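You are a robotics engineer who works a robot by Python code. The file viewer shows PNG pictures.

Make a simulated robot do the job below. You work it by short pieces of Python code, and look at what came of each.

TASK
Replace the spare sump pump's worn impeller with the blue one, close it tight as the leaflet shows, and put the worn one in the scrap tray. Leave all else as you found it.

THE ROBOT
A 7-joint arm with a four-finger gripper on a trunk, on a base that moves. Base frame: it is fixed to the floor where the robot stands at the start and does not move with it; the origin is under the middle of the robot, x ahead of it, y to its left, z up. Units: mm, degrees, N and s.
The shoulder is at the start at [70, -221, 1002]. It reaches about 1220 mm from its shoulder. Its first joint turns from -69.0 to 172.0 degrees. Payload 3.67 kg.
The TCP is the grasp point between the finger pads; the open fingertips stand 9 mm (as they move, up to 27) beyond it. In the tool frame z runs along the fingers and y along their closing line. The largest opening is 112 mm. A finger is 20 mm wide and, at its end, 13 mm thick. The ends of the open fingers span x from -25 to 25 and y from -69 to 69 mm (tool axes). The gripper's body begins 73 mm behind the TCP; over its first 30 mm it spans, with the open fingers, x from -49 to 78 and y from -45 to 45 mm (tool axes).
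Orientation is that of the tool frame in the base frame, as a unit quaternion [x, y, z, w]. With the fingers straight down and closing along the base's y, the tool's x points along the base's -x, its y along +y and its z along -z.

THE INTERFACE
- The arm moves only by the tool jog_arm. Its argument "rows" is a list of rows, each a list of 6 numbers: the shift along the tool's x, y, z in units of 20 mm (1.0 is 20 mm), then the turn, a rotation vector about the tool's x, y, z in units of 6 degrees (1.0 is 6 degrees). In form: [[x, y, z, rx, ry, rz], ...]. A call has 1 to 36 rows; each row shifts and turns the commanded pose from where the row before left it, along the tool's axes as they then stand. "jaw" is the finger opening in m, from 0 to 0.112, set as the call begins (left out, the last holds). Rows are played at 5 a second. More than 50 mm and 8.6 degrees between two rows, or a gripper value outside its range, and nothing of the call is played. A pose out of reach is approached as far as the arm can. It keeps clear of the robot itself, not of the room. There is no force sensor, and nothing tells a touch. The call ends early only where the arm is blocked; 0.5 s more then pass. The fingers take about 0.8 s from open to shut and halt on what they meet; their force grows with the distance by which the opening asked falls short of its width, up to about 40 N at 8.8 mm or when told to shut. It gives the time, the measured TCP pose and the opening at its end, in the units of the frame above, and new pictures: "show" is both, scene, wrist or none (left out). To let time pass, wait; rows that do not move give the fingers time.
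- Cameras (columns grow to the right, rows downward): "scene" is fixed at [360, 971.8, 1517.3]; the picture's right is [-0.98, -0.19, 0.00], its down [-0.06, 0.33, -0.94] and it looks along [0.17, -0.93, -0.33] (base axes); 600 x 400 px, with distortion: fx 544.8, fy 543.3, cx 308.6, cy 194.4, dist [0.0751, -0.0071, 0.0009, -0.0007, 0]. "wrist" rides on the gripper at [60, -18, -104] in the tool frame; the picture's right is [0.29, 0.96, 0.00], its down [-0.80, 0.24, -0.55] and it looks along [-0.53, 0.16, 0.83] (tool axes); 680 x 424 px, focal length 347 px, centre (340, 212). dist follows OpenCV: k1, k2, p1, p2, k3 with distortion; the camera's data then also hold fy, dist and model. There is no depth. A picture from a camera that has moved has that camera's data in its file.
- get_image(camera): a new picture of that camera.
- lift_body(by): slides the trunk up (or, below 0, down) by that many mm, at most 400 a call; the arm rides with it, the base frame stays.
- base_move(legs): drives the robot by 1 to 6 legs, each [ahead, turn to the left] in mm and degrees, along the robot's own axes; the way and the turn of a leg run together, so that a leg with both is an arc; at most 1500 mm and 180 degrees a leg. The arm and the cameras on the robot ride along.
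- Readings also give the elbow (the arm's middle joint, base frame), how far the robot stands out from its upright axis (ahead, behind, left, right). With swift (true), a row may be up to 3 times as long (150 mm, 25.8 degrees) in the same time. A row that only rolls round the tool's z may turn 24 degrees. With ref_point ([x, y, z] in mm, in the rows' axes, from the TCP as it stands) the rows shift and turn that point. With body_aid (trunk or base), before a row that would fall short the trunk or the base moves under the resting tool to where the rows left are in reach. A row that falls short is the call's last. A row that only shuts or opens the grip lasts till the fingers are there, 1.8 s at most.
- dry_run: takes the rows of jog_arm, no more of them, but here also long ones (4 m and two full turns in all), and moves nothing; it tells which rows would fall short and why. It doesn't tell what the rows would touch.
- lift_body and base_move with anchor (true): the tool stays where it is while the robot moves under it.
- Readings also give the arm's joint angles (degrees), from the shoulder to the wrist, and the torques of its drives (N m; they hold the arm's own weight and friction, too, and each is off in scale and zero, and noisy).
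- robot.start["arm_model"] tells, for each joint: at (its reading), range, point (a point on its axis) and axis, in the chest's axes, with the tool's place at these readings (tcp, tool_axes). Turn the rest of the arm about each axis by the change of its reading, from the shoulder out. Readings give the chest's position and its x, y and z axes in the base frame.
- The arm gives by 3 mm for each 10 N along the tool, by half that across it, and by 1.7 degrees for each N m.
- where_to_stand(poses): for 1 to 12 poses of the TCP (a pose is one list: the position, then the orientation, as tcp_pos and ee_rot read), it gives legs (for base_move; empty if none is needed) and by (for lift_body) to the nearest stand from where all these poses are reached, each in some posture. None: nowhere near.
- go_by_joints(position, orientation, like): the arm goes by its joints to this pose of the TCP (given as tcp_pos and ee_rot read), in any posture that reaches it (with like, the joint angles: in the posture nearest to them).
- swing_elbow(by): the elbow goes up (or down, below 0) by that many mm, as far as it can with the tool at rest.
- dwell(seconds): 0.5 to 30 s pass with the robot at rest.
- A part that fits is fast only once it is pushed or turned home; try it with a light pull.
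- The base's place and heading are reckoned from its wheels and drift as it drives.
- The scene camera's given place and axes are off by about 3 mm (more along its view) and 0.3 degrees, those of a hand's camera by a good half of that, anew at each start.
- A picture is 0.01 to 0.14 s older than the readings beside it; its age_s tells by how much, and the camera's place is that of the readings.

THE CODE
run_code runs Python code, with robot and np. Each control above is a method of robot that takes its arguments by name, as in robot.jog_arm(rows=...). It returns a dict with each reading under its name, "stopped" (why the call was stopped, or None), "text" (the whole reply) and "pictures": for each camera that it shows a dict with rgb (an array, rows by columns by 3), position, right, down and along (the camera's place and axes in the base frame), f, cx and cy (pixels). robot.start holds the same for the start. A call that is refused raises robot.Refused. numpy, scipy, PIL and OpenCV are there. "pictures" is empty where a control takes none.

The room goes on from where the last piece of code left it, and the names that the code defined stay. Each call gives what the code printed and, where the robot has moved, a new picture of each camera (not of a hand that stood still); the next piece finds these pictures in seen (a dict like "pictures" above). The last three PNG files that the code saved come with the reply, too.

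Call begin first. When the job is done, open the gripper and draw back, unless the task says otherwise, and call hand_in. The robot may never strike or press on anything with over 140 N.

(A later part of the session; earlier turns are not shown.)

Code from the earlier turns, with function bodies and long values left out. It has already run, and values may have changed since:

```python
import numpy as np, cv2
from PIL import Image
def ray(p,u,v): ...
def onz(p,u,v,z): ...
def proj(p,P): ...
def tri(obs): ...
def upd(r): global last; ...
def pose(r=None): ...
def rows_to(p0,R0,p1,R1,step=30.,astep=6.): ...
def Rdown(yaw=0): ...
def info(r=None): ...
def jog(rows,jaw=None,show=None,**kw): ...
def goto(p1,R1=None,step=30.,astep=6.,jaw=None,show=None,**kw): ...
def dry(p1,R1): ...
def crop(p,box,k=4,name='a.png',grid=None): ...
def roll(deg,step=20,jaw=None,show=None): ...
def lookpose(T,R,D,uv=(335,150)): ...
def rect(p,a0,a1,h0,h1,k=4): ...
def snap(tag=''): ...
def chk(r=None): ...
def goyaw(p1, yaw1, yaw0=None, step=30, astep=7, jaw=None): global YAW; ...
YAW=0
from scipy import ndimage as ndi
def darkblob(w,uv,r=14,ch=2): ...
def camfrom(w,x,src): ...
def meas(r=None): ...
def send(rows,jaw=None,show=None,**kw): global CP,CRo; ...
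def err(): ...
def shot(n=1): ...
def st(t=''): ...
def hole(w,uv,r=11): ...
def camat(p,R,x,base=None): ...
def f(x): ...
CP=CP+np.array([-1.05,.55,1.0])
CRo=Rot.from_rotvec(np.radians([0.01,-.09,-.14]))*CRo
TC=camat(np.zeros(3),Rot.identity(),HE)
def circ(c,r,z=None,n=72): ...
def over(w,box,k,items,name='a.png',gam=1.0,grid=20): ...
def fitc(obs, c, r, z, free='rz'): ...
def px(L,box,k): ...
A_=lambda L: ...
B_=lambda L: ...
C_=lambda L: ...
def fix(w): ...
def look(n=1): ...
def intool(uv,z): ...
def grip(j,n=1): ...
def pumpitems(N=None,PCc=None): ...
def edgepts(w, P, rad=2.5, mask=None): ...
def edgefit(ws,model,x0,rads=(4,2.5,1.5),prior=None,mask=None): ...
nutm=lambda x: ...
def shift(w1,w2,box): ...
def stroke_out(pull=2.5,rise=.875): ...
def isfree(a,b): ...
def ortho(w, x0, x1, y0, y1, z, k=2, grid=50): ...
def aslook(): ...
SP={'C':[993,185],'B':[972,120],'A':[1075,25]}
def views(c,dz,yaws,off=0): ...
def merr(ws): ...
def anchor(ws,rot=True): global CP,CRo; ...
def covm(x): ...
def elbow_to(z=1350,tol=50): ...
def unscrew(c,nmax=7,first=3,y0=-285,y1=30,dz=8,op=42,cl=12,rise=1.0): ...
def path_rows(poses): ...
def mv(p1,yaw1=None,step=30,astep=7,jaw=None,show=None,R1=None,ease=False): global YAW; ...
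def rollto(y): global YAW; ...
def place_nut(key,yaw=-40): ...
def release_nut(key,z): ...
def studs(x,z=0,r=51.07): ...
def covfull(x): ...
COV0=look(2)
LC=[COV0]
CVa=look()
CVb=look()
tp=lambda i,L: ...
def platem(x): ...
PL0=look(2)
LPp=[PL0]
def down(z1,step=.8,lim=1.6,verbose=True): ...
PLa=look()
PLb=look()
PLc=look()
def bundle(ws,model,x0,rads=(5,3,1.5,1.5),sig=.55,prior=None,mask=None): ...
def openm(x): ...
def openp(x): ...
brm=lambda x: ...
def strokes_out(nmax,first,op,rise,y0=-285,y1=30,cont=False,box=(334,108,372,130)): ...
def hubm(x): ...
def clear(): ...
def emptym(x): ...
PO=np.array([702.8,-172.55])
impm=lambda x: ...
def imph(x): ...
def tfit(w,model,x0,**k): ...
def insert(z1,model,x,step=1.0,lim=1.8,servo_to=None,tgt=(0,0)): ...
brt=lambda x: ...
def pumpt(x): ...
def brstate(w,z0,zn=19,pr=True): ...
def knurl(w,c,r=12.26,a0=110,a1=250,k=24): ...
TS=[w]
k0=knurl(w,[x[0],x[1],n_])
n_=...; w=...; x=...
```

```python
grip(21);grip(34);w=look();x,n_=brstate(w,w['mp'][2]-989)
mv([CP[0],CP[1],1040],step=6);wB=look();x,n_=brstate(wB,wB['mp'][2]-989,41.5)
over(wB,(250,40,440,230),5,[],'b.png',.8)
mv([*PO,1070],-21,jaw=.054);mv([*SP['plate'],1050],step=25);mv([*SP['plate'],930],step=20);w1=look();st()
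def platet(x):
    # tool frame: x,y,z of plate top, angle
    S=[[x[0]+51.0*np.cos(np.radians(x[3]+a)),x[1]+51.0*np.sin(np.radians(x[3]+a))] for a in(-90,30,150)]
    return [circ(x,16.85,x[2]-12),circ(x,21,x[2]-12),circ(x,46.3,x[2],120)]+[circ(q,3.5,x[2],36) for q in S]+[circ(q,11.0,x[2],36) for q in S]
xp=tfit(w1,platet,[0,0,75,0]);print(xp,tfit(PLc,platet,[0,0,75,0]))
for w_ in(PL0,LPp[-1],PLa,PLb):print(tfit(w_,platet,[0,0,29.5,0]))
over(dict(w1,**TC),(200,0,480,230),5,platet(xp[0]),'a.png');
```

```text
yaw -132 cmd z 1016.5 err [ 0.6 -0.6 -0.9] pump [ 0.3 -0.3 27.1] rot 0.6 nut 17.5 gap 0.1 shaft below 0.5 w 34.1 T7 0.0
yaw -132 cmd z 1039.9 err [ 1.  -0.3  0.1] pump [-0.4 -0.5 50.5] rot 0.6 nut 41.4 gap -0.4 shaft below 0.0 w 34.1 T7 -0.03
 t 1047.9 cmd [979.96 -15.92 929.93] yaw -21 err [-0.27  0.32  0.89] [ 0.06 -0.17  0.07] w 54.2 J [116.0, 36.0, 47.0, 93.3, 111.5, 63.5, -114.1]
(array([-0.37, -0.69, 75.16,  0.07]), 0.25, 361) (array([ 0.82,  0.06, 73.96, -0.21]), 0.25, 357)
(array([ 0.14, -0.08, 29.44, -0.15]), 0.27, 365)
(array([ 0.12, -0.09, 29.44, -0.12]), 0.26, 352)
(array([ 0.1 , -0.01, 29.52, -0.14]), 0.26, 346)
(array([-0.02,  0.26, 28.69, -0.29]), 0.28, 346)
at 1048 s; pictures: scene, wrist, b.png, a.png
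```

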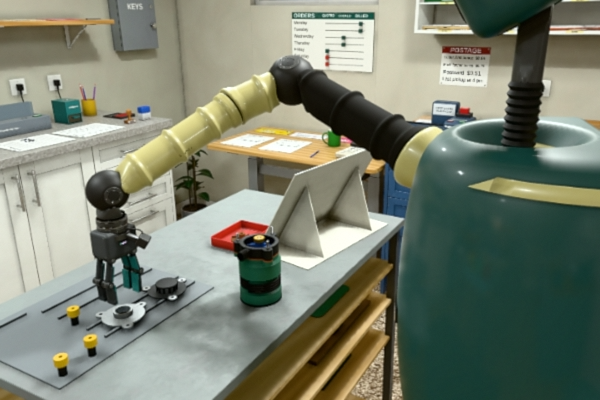

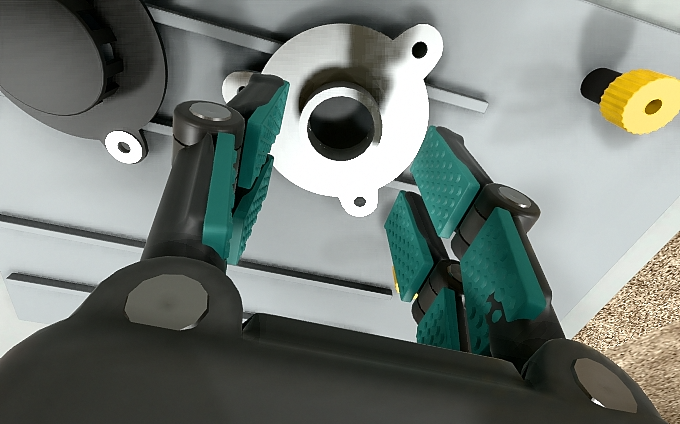

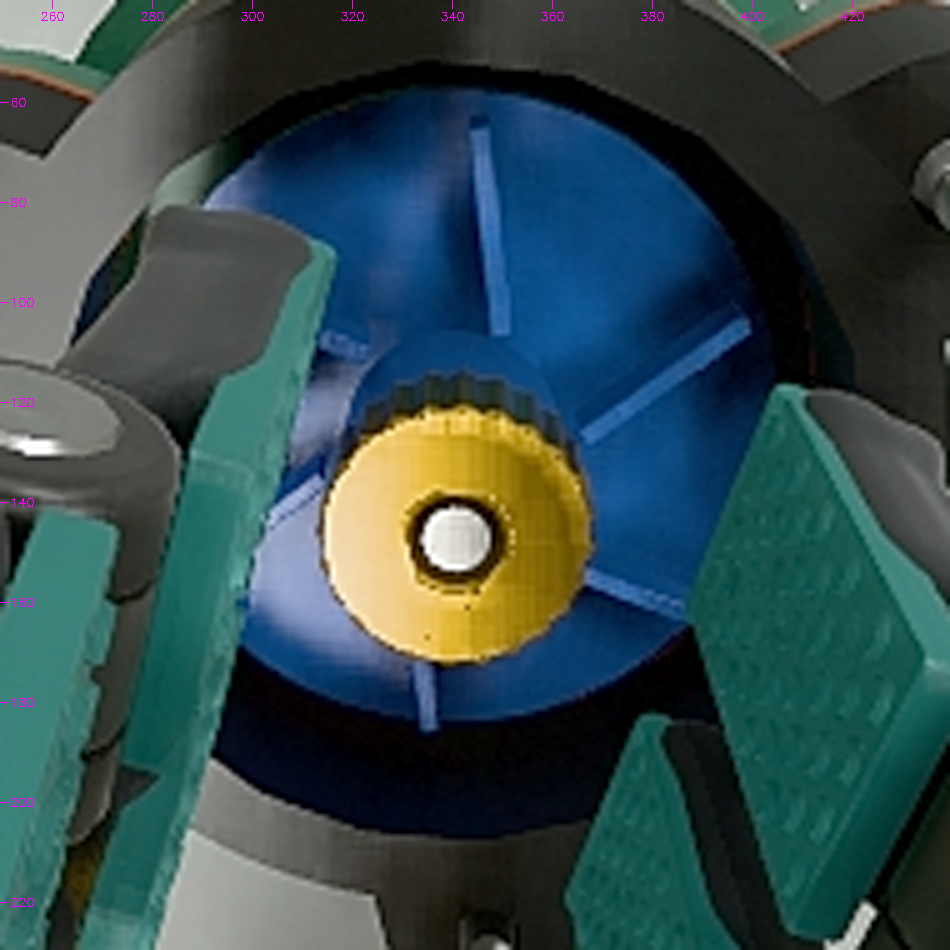

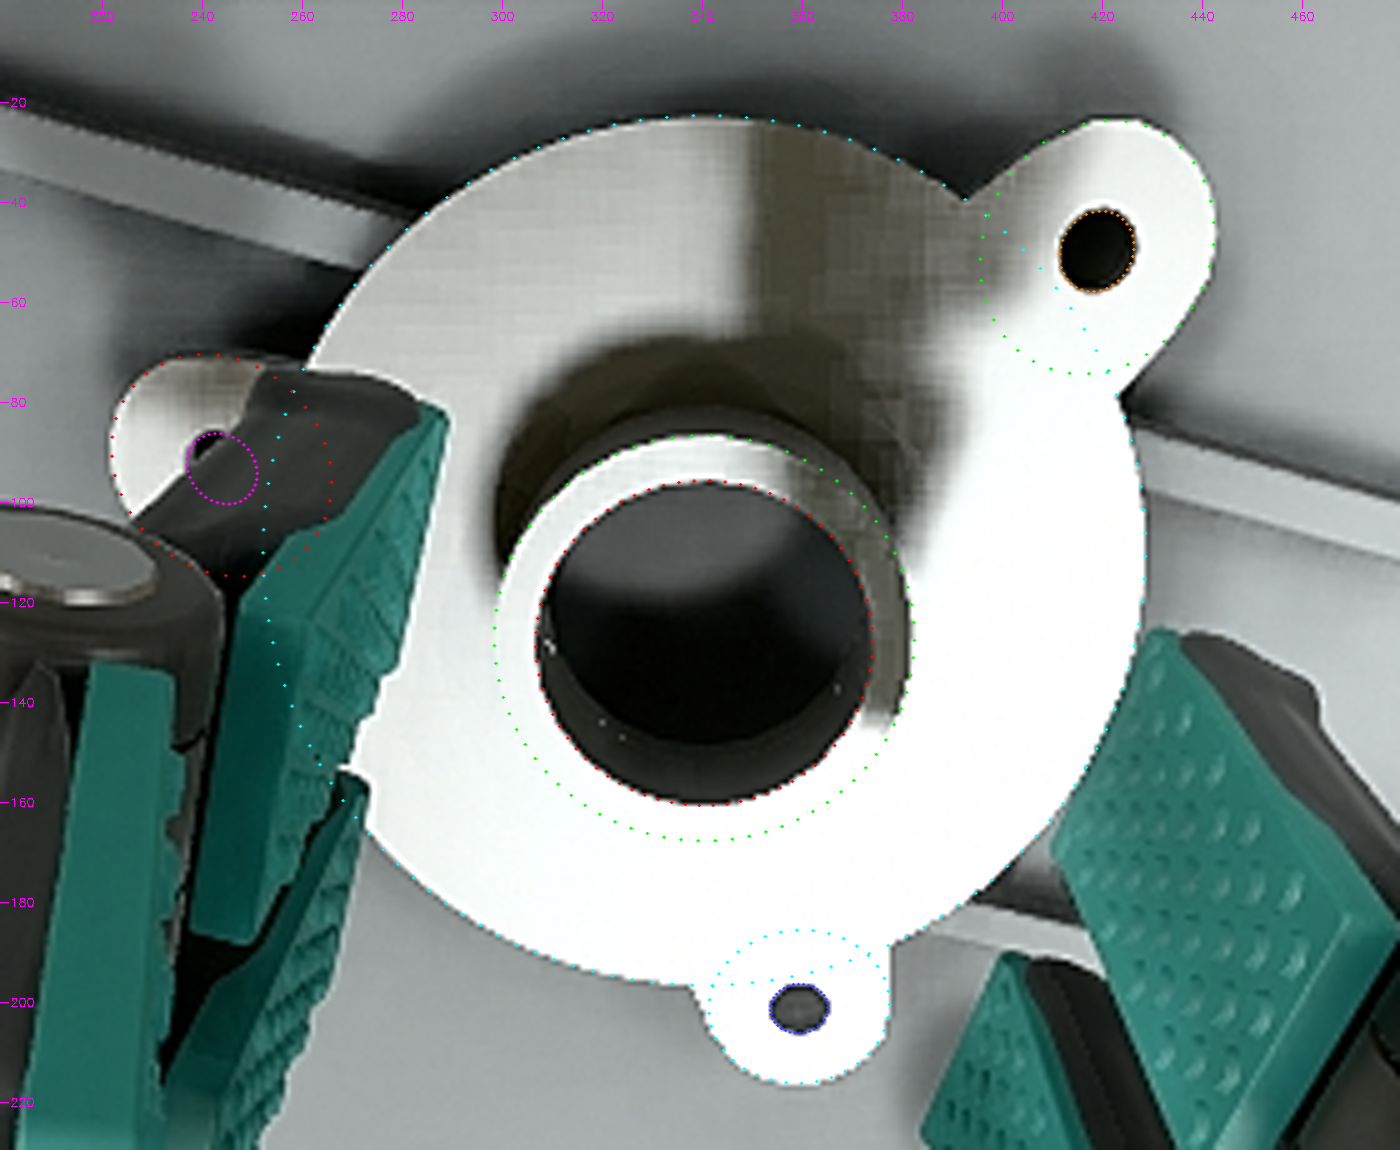

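```python
def centre(model,x,tgt=(0,0),z=None,n=2,gain=.8,tol=.25):
    x=np.array(x,float)
    for i in range(n+1):
        w=look();x=tfit(w,model,x)[0];print('  centre',x.round(2),(w['mp']-CP).round(1))
        d=np.array([x[0]-tgt[0],x[1]-tgt[1],0])
        if i==n or np.linalg.norm(d)<tol:break
        mv(CP+np.r_[CRo.apply(d)[:2]*gain,0])
    return w,x
mv([*SP['plate'],898],step=8);w,x=centre(platet,[0,0,42.5,0],n=1)
mv([CP[0],CP[1],885],step=3);w,x=centre(platet,[0,0,29.5,0],n=1,tol=.4)
for j in(47,43.5,40,34):grip(j)
w=look();print(tfit(w,platet,[0,0,29.5,0]),w['w'])
mv([CP[0],CP[1],930],step=8,ease=True);PL1=look();XPL=tfit(PL1,platet,[0,0,29.5,0])[0];print(XPL)
mv([900,-80,1075],step=22,ease=True);mv([*PO,1075],step=22,ease=True);elbow_to(1330,40);mv([*PO,1050],step=5);w=look();st()
def platemask(xp):
    m=np.zeros((424,680),np.uint8)
    for P in platet(xp)[2:]+platet(xp+np.array([0,0,3,0]))[2:]: cv2.fillPoly(m,[proj(TC,P).round().astype(np.int32)],1)
    m=cv2.dilate(m,np.ones((5,5),np.uint8));m[100:]=1
    return lambda uv:m[np.clip(uv[:,1].round().astype(int),0,423),np.clip(uv[:,0].round().astype(int),0,679)]==0
MK=platemask(XPL)
def arc(c,r,z,a0,a1,n):
    a=np.radians(np.linspace(a0,a1,n));return np.stack([c[0]+r*np.cos(a),c[1]+r*np.sin(a),np.full(n,z)],1)
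def sidem(x,dzs=(0,26.5,28.5)):
    S=[[x[0]+51.0*np.cos(np.radians(x[3]+a)),x[1]+51.0*np.sin(np.radians(x[3]+a))] for a in(-90,30)]
    out=[]
    for dz in dzs: out+=[arc(x,46.3,x[2]+dz,-72,14,50),arc(S[0],11,x[2]+dz,-80,0,16),arc(S[1],11,x[2]+dz,-60,45,24)]
    return out
Image.fromarray(np.vstack([over(dict(w_,**TC),(200,0,490,110),5,sidem([0,0,w_['mp'][2]-989,0]),None,.7) for w_ in(w,LPp[-1])])).save('a.png')
```

```text
centre [ 0.02 -0.09 42.45  0.06] [ 0.2 -0.6 -0.3]
  centre [ 0.81 -0.13 29.93  0.13] [ 0.8 -0.3  1.1]
  centre [-0.33 -0.16 29.66  0.02] [0.7 0.3 0.5]
(array([-0.38, -0.01, 29.21,  0.18]), 0.27, 339) 38.2
[-0.35 -0.07 29.12  0.15]
 t 1067.0 cmd [ 702.75 -172.47 1049.92] yaw -21 err [ 0.06  0.04 -0.44] [-0.07 -0.06  0.08] w 38.2 J [148.2, 73.0, 36.8, 129.5, 103.4, 83.8, -109.9]
at 1067 s; pictures: scene, wrist, a.png
```

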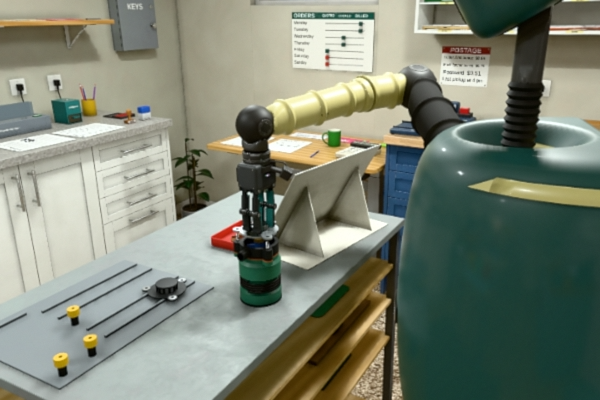

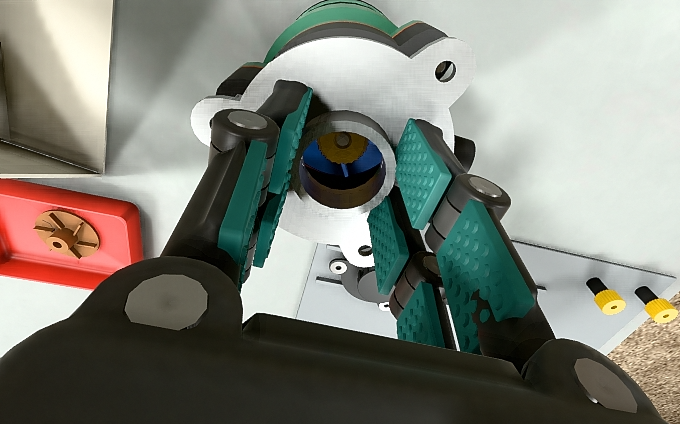

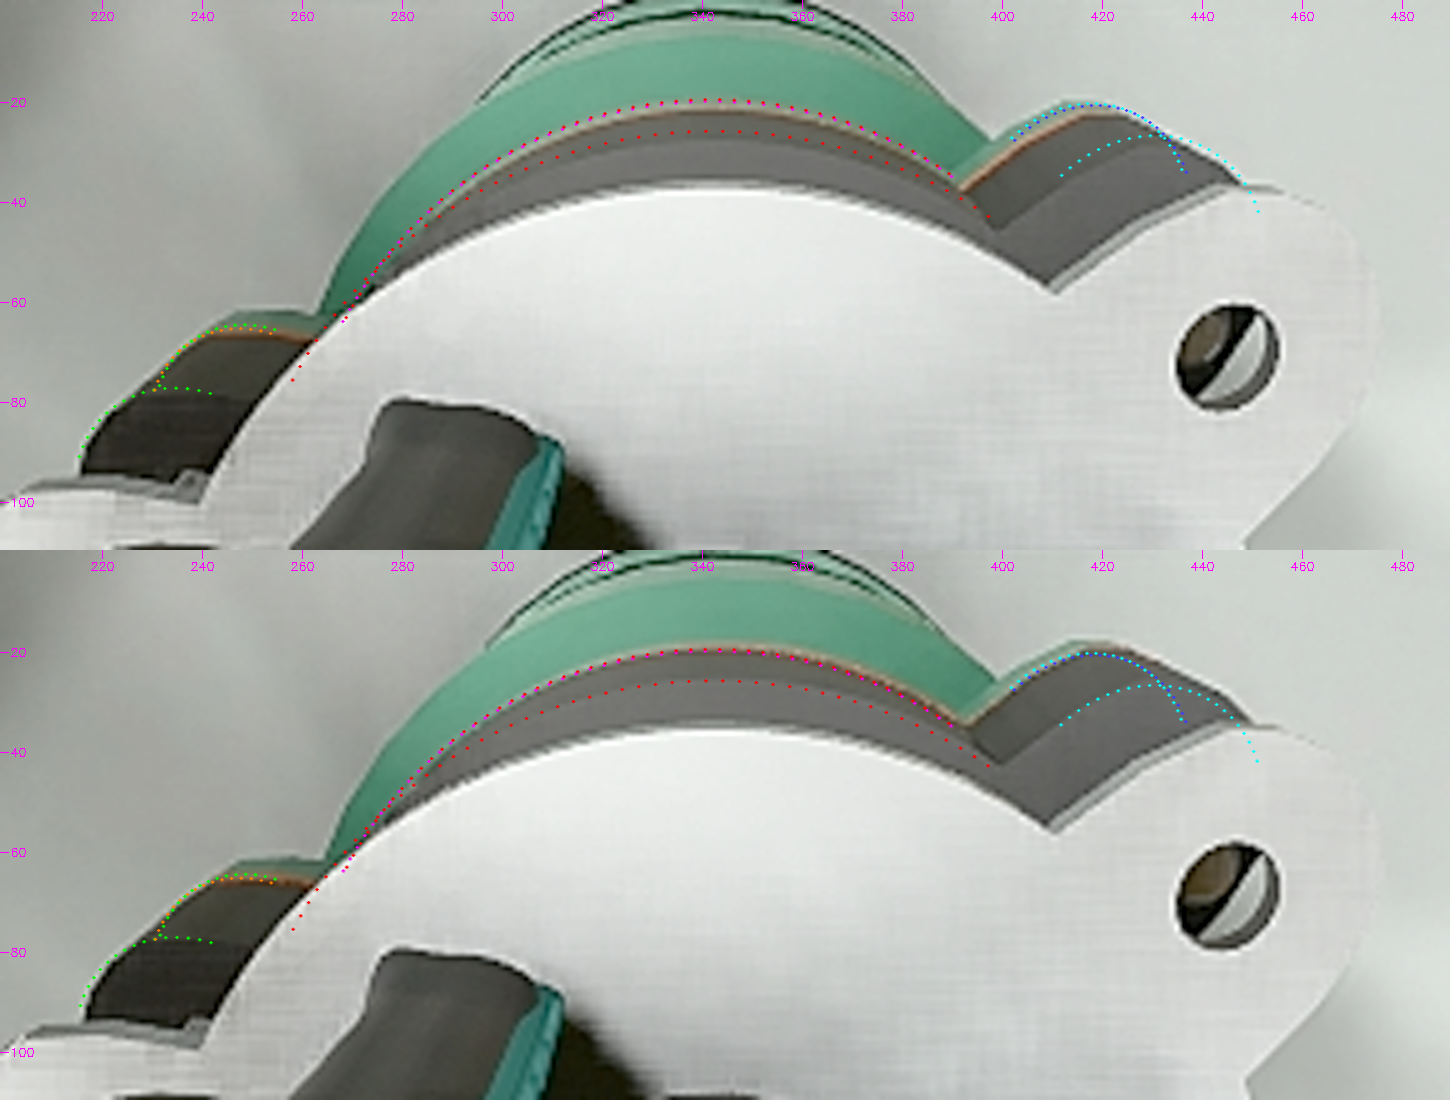

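```python
mv([*PO,1043],step=2);w=look();st()
def holes_view(ws,name='a.png'):
    ims=[np.vstack([crop(w,(400,10,490,110),5,None,20),crop(w,(322,225,412,275),5,None,20)]) for w in ws]
    Image.fromarray(np.hstack(ims)).save(name)
def sidefit(w,x0,mask):
    return tfit(w,lambda x:sidem(x,(0,27)),x0,mask=mask,prior=np.array([3,3,.4,1.]))
XP0=np.array([.12,-.09,29.44,-.12]);MK0=platemask(XP0)
for w_ in LPp[2:]:print(w_['cp'][2].round(1),sidefit(w_,[0,0,w_['mp'][2]-989,0],MK0))
print('now',sidefit(w,[0,0,w['mp'][2]-989,0],MK),XPL)
holes_view([w,LPp[4],LPp[3]])
```

```text
t 1068.4 cmd [ 702.75 -172.47 1042.92] yaw -21 err [0.37 0.87 0.25] [-0.1  -0.1   0.12] w 38.2 J [147.6, 73.0, 36.5, 129.7, 102.7, 83.2, -109.8]
1032.0 (array([ 0.85,  0.53, 40.2 , -0.38]), 0.21, 121)
1037.0 (array([ 0.07, -0.14, 45.92, -0.26]), 0.22, 121)
1042.0 (array([-0.18,  0.41, 51.64, -0.2 ]), 0.21, 130)
1050.0 (array([ 0.56,  0.74, 59.48, -0.27]), 0.23, 145)
now (array([-0.24,  0.23, 52.52,  0.41]), 0.25, 141) [-0.35 -0.07 29.12  0.15]
at 1068 s; pictures: scene, wrist, a.png
```

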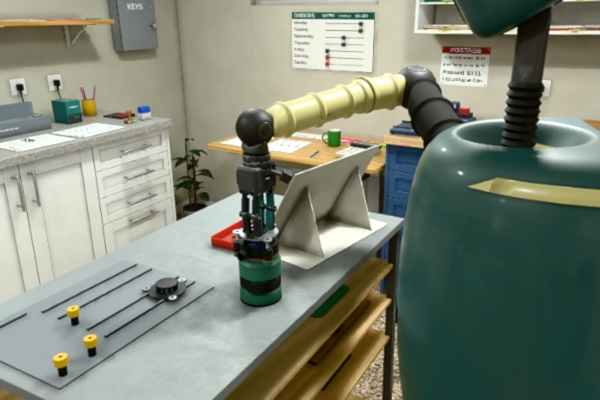

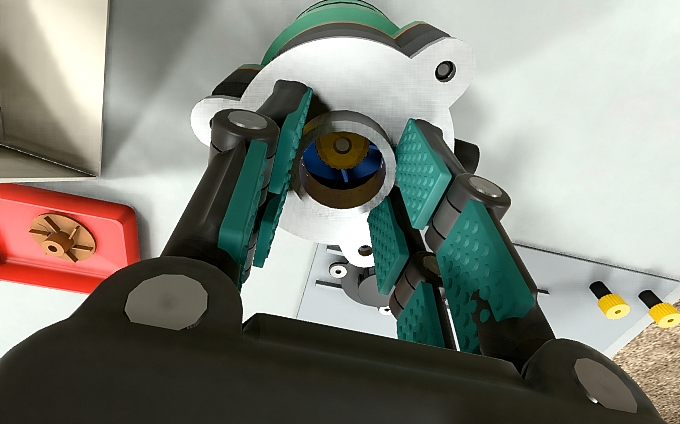

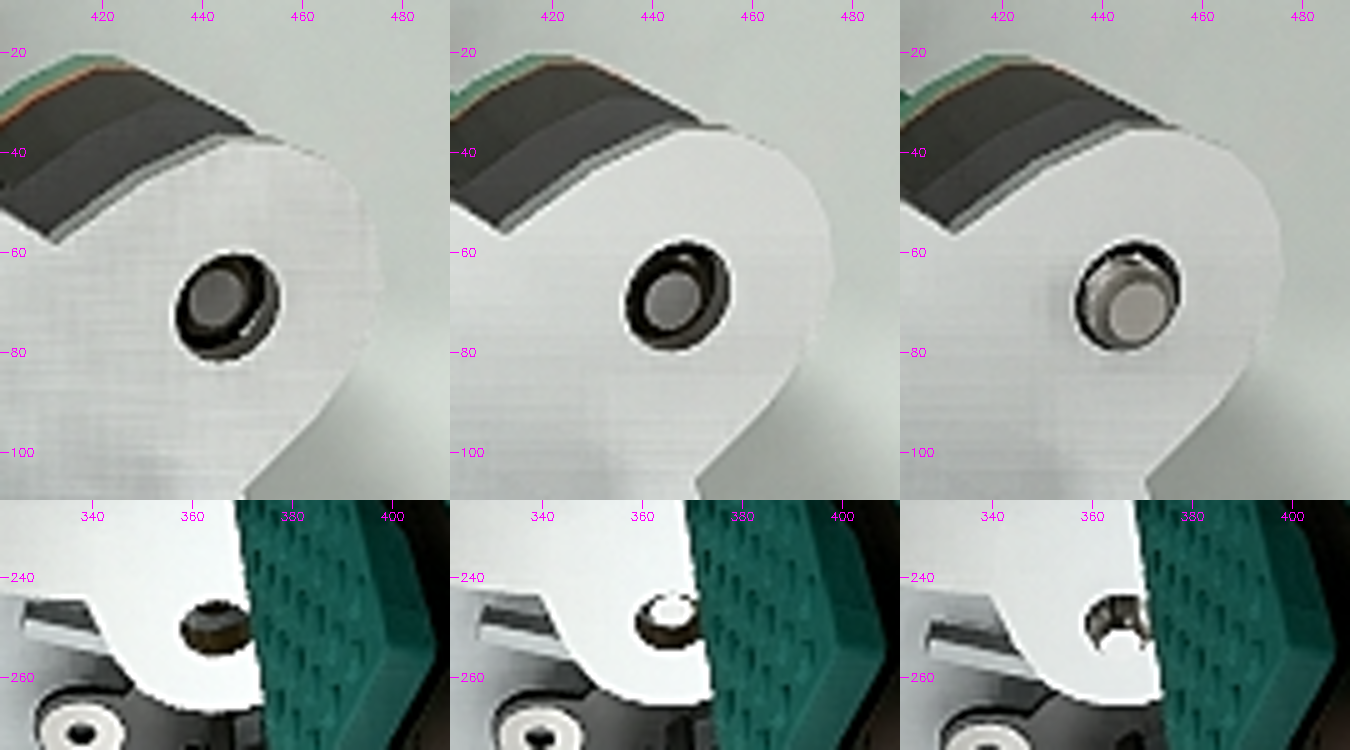

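```python
mv(CP,YAW-.35)
def insert2(z1,mask,step=.8,lim=1.8):
    ws=[look()];base=[ws[0]['mp'][2]-CP[2]];cnt=0
    while CP[2]>z1+.11:
        mv([CP[0],CP[1],max(z1,CP[2]-step)],show='wrist');w=aslook();d=w['mp'][2]-ws[-1]['mp'][2];e_=w['mp'][2]-CP[2];ws.append(w)
        print(round(CP[2],1),(w['mp']-CP).round(1),round(d,2),end=' | ')
        cnt=cnt+1 if abs(d)<.25*step else 0
        if (cnt>=2 and e_-np.median(base)>lim) or e_-np.median(base)>3: print('\nHELD at',w['mp'][2]);break
        if cnt==0: base.append(e_)
    return ws
ws=insert2(1036,MK)
print(tfit(ws[-1],platet,XPL))
holes_view([ws[0],ws[len(ws)//2],ws[-1]])
```

```text
1042.1 [-0.7 -0.3 -0.5] -0.71 | 1041.3 [ 0.6 -1.1 -0.5] -0.8 | 1040.5 [ 0.6 -1.2  0.4] 0.06 | 1039.7 [ 0.8 -0.6 -0.4] -1.53 | 1038.9 [ 0.5 -0.4  0.5] 0.09 | 1038.1 [ 0.5 -0.3  1.3] -0.0 | 
HELD at 1039.4493377020754
(array([-0.34, -0.04, 29.1 ,  0.24]), 0.28, 360)
at 1072 s; pictures: scene, wrist, a.png
```

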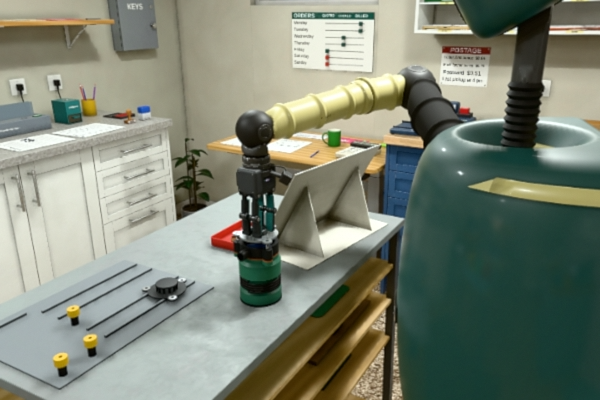

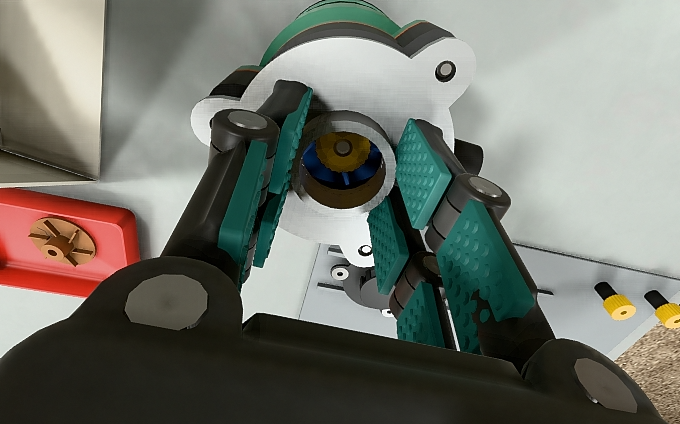

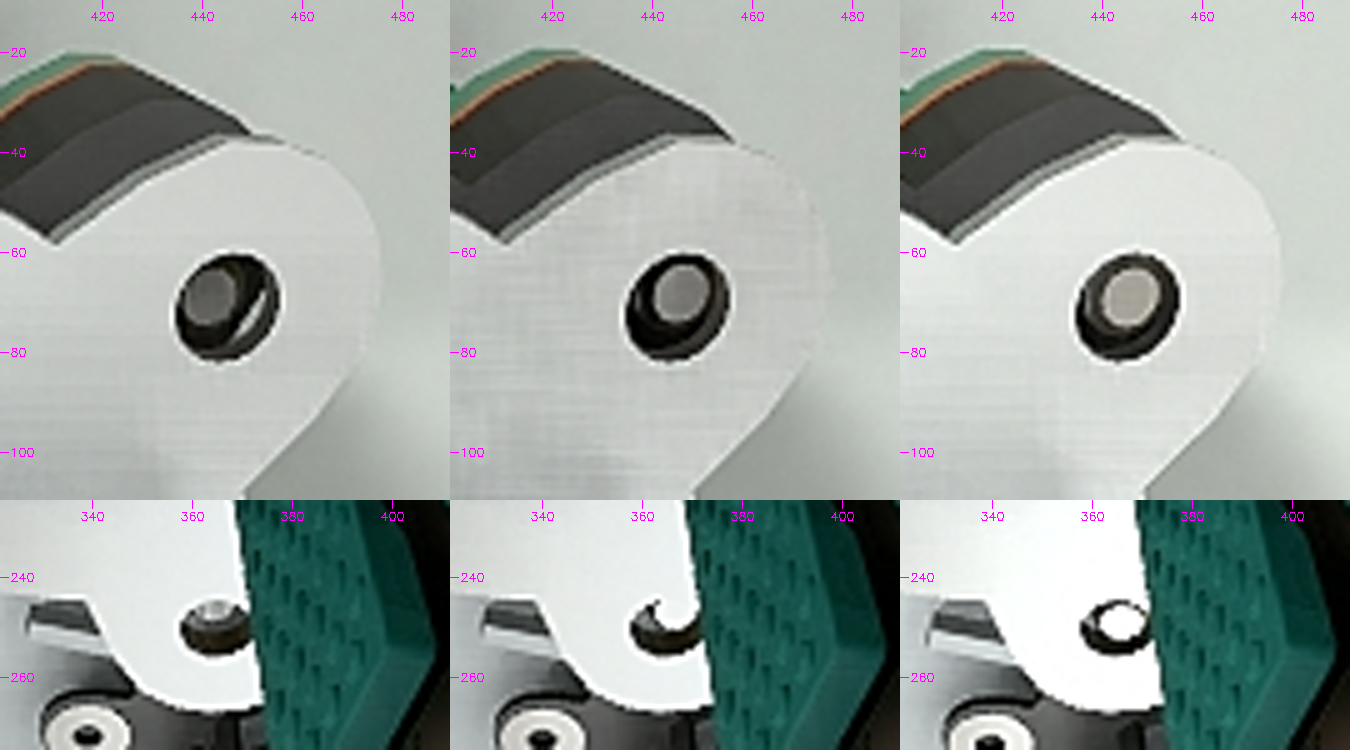

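```python
print(sidefit(ws[-1],[0,0,ws[-1]['mp'][2]-989.5,0],MK))
mv(CP+np.r_[CRo.apply([.4,.7,0])[:2],1.2]);w=look();print(sidefit(w,[0,0,w['mp'][2]-989.5,0],MK),w['mp']-CP)
ws=insert2(1033,MK)
print(tfit(ws[-1],platet,XPL),sidefit(ws[-1],[0,0,ws[-1]['mp'][2]-989.5,0],MK))
holes_view([ws[0],ws[len(ws)//2],ws[-1]])
```

```text
(array([ 0.29,  0.22, 48.59, -0.07]), 0.23, 135)
(array([ 0.14, -0.11, 48.98, -0.06]), 0.22, 136) [ 0.79 -1.1   0.9 ]
1038.5 [ 1.1 -0.6  0.1] -1.79 | 1037.7 [ 0.9 -0.7  0.8] -0.06 | 1036.9 [ 1.4 -0.1 -1. ] -2.61 | 1036.1 [-0.7 -0.1 -0. ] 0.18 | 1035.3 [-0.8 -1.1 -0. ] -0.83 | 1034.5 [ 0.4 -0.5 -1.1] -1.8 | 1033.7 [-0.5  0.2 -0.7] -0.42 | 1032.9 [-0.  -1.1 -0.2] -0.37 | (array([-0.35, -0.1 , 29.15,  0.17]), 0.31, 345) (array([-1.1 ,  0.17, 41.29, -0.05]), 0.24, 82)
at 1077 s; pictures: scene, wrist, a.png
```

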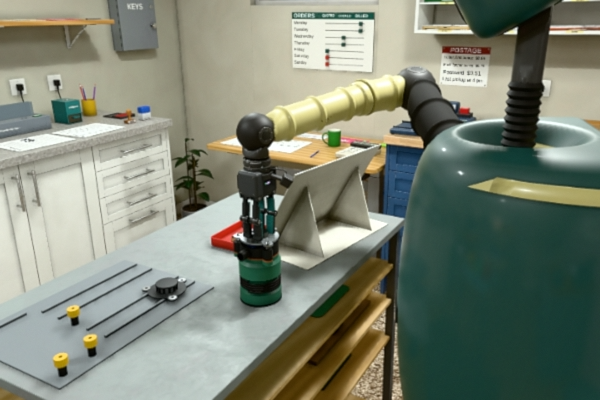

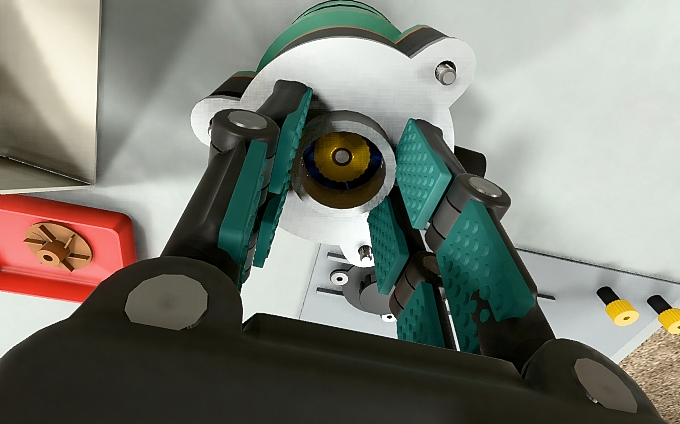

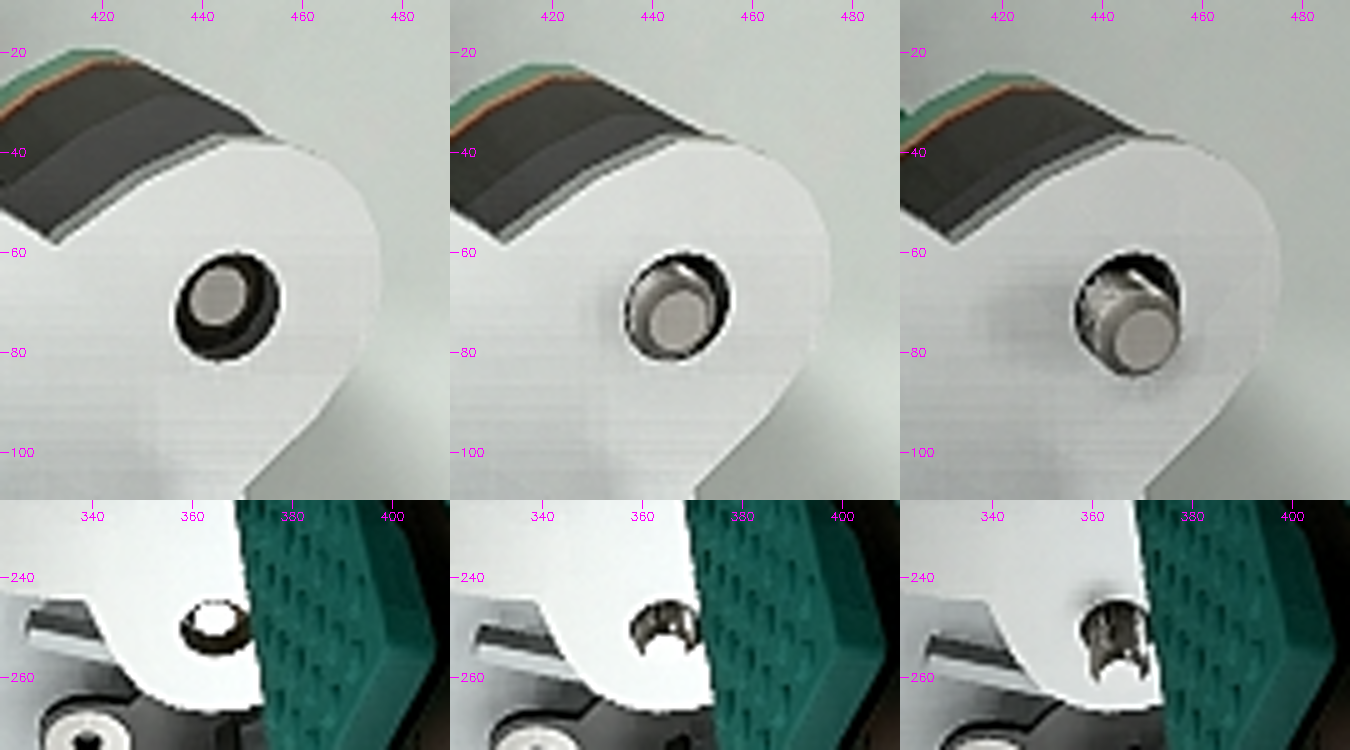

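```python
mv(CP+np.r_[CRo.apply([-.4,-.2,0])[:2],-.8])
ws=insert2(1018,MK,1.0,2.0)
zc=ws[-1]['mp'][2];print(zc,PL0['mp'][2])
holes_view([ws[-1],PL0])
```

```text
1031.1 [-0.9  0.   0.3] -0.29 | 1030.1 [-0.6 -0.3 -0. ] -1.32 | 1029.1 [-0.   0.7  0.5] -0.48 | 1028.1 [0.1 0.  0. ] -1.47 | 1027.1 [-0.5 -0.9  0.1] -0.99 | 1026.1 [-0.5 -0.5  0.1] -0.91 | 1025.1 [ 0.8 -0.3  0. ] -1.11 | 1024.1 [-0.1 -1.1 -0. ] -1.08 | 1023.1 [ 0.9 -0.8 -0.7] -1.65 | 1022.1 [ 0.9 -0.6  0.2] -0.1 | 1021.1 [ 1.  -0.7  1.2] -0.04 | 1020.1 [ 0.8 -0.8  2.2] 0.04 | 
HELD at 1022.3211416642208
1022.3211416642208 1022.5903759660472
at 1084 s; pictures: scene, wrist, a.png
```

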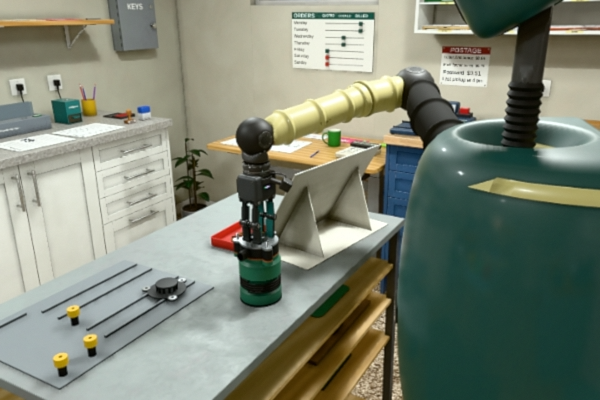

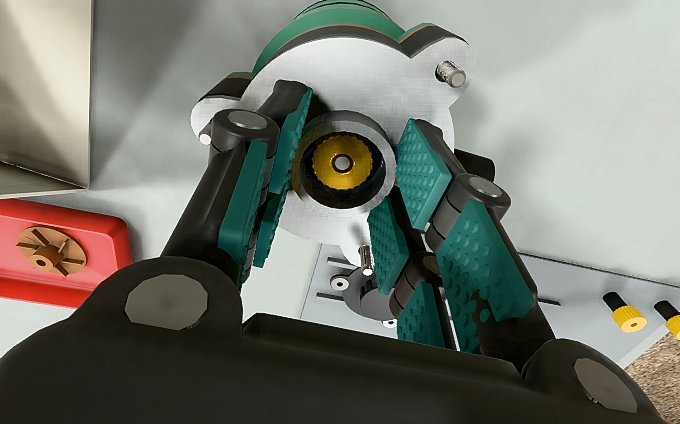

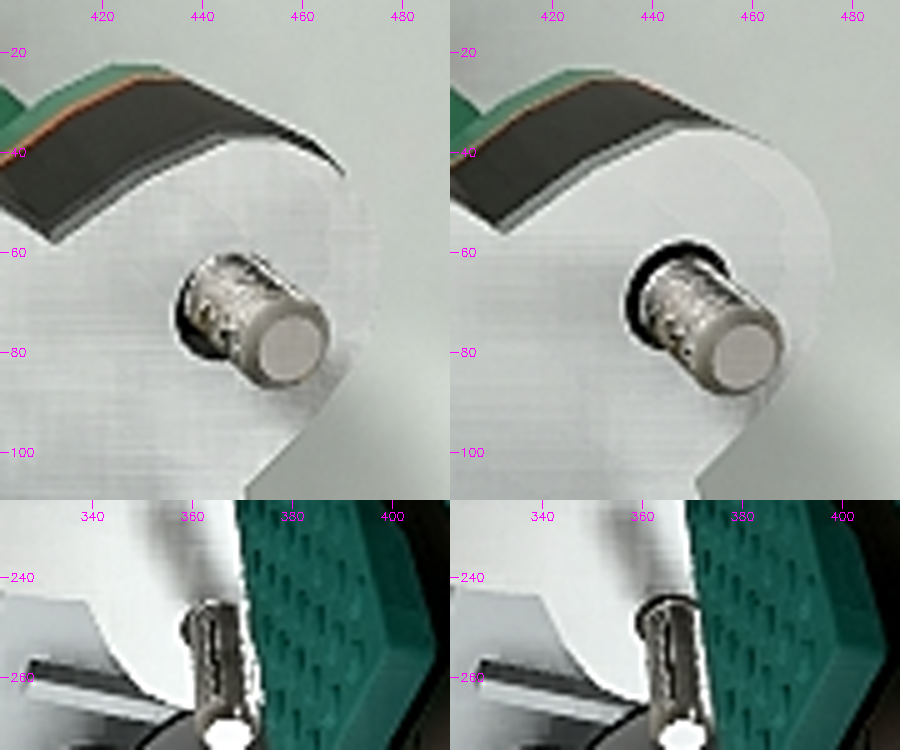

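```python
mv(CP+np.r_[CRo.apply([.6,.1,0])[:2],1.8]);w=look()
for j in(39,43,54):grip(j)
w2=look();mv([*PO,1050],-21,step=6);wP=look();xp=tfit(wP,platet,[0,0,56.5,0]);print(xp,wP['mp'])
holes_view([w,w2])
mv([*PO,1070]);grip(112);mv([*SP['cov'],1040],step=25);mv([SP['cov'][0]-12,SP['cov'][1]+1,925],-8,step=20);wc=look();st()
def covt(x):
    S=[[x[0]+51.0*np.cos(np.radians(x[3]+a)),x[1]+51.0*np.sin(np.radians(x[3]+a))] for a in(-90,30,150)]
    return [circ(x,26.55,x[2]-17.6,100),circ(x,46.2,x[2],120)]+[circ(q,11.0,x[2],36) for q in S]
xc=tfit(wc,covt,[-12,-2,71,13],rads=(6,4,2,1.5));print(xc);xc=xc[0]
def washers(w,x):
    out=[]
    for a in(-90,30,150):
        q=np.array([x[0]+51.0*np.cos(np.radians(x[3]+a)),x[1]+51.0*np.sin(np.radians(x[3]+a))])
        r=tfit(w,lambda y:[circ(y,9.85,x[2]-1.6,48),circ(y,3.4,x[2]-1.6,36)],q,rads=(3,1.5));out.append((r[0]-q).round(2))
    return out
print(washers(wc,xc))
over(dict(wc,**TC),(200,20,480,260),5,covt(xc),'b.png',.8);
```

```text
(array([-0.41,  0.11, 57.28,  0.26]), 0.27, 356) [ 701.92 -173.08 1049.87]
 t 1094.2 cmd [ 923.55 -143.06  924.93] yaw -8 err [ 0.45  1.31 -0.05] [-0.17 -0.3  -0.01] w 111.7 J [121.0, 49.6, 42.2, 100.9, 106.3, 64.6, -131.9]
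(array([-11.47,   0.12,  71.25,  13.11]), 0.46, 265)
[array([-0.56, -0.04]), array([-0.19,  0.12]), array([-0.63,  0.28])]
at 1094 s; pictures: scene, wrist, a.png, b.png
```

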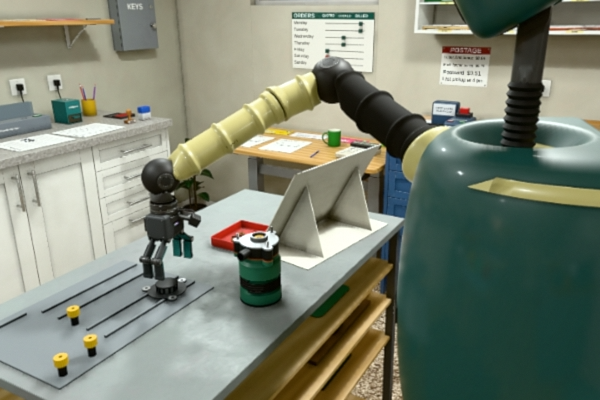

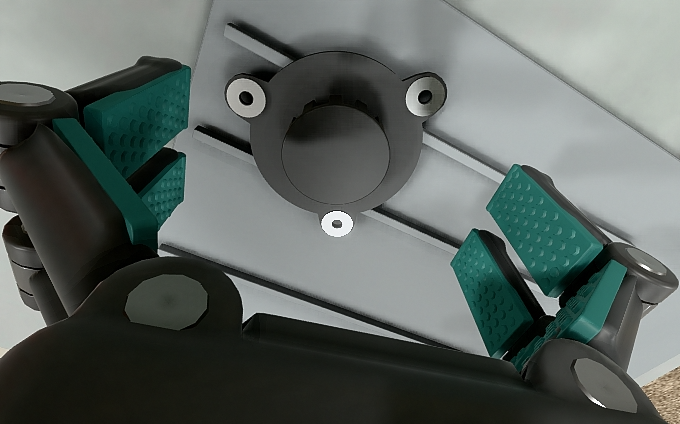

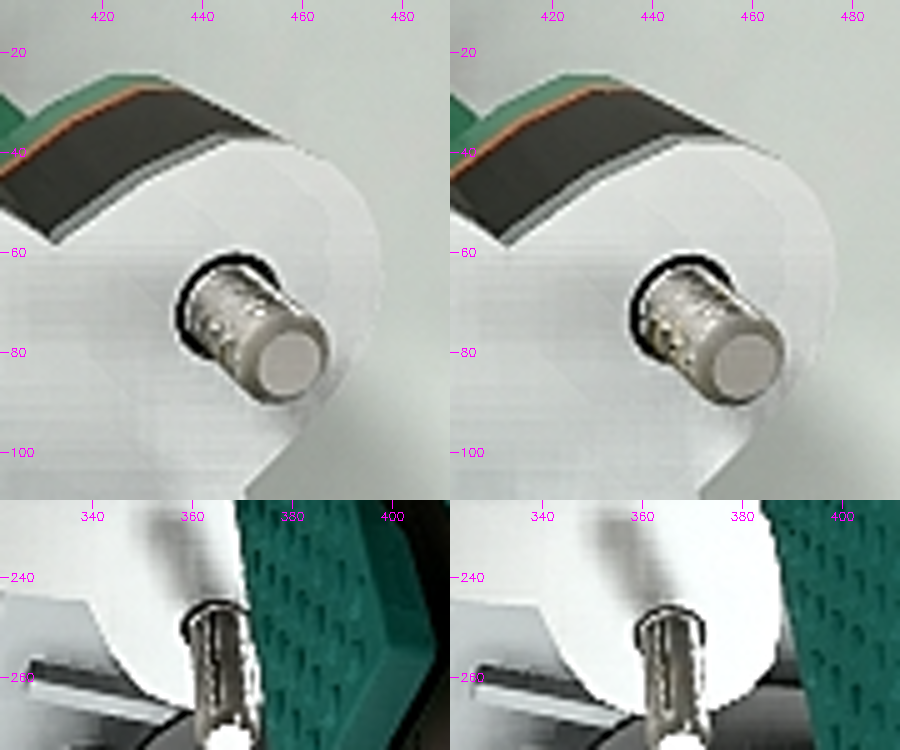

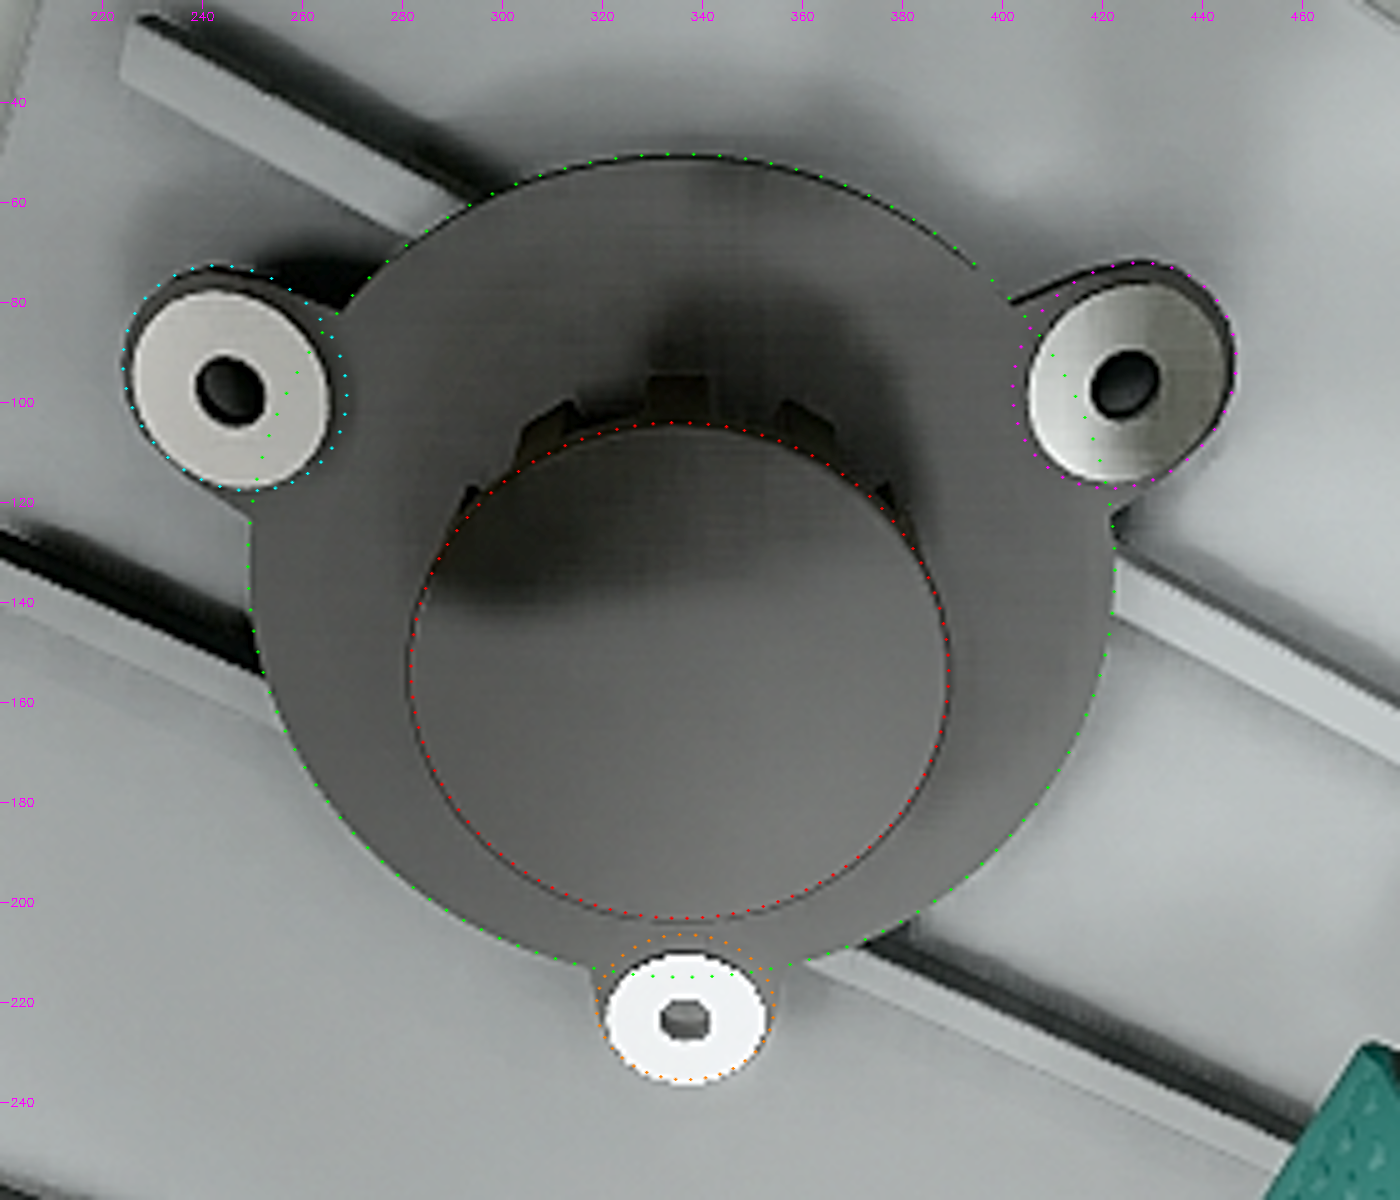

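```python
for w_ in (COV0,LC[-1],CVa,CVb):
    x_=tfit(w_,covt,[0,0,31,0])[0];print(x_,washers(w_,x_)[1:])
XC0=tfit(LC[-1],covt,[0,0,31,0])[0]
mv([*SP['cov'],925],-21,jaw=.062);mv([*SP['cov'],905],step=6);w,x=centre(covt,[0,0,51,0],tgt=XC0[:2],n=1)
mv([CP[0],CP[1],885],step=3);w,x=centre(covt,[0,0,31,0],tgt=XC0[:2],n=2,tol=.35,gain=.6)
for j in(58,54.5,51,46):grip(j)
w=look();x_=tfit(w,covt,[0,0,31,0])[0];print(x_,washers(w,x_)[1:],w['w'])
mv([CP[0],CP[1],920],step=5,ease=True);CV1=look();XCV=tfit(CV1,covt,[0,0,31,0])[0];print(XCV,washers(CV1,XCV)[1:])
holes_view([CV1,LC[-1]])
```

```text
[ 0.78 -0.15 30.63 -0.29] [array([-0.18,  0.58]), array([-0.19, -0.16])]
[ 0.8  -0.18 30.47 -0.32] [array([-0.2 ,  0.47]), array([-0.44, -0.1 ])]
[ 0.96 -0.23 29.81 -0.85] [array([-0.73,  0.49]), array([-0.33, -0.62])]
[ 0.56  0.35 29.41 -0.31] [array([-0.28,  0.1 ]), array([-0.25,  0.06])]
  centre [ 1.46 -0.63 50.93 -0.28] [ 0.4 -0.5 -0.2]
  centre [ 0.78 -0.18 50.88 -1.08] [ 0.5 -1.1  1.8]
  centre [-0.04  0.11 29.7  -1.52] [-0.3 -0.5  0.4]
  centre [-0.06  0.03 29.81 -1.49] [-1.  -0.5  0.5]
  centre [ 1.11 -0.15 29.57 -1.37] [-0.8 -0.5  0.3]
[ 1.53 -0.09 30.25  1.84] [array([ 0.48, -1.34]), array([1.02, 0.98])] 52.4
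[ 1.43  0.01 30.7   1.5 ] [array([ 0.64, -1.31]), array([0.6 , 0.83])]
at 1108 s; pictures: scene, wrist, a.png
```

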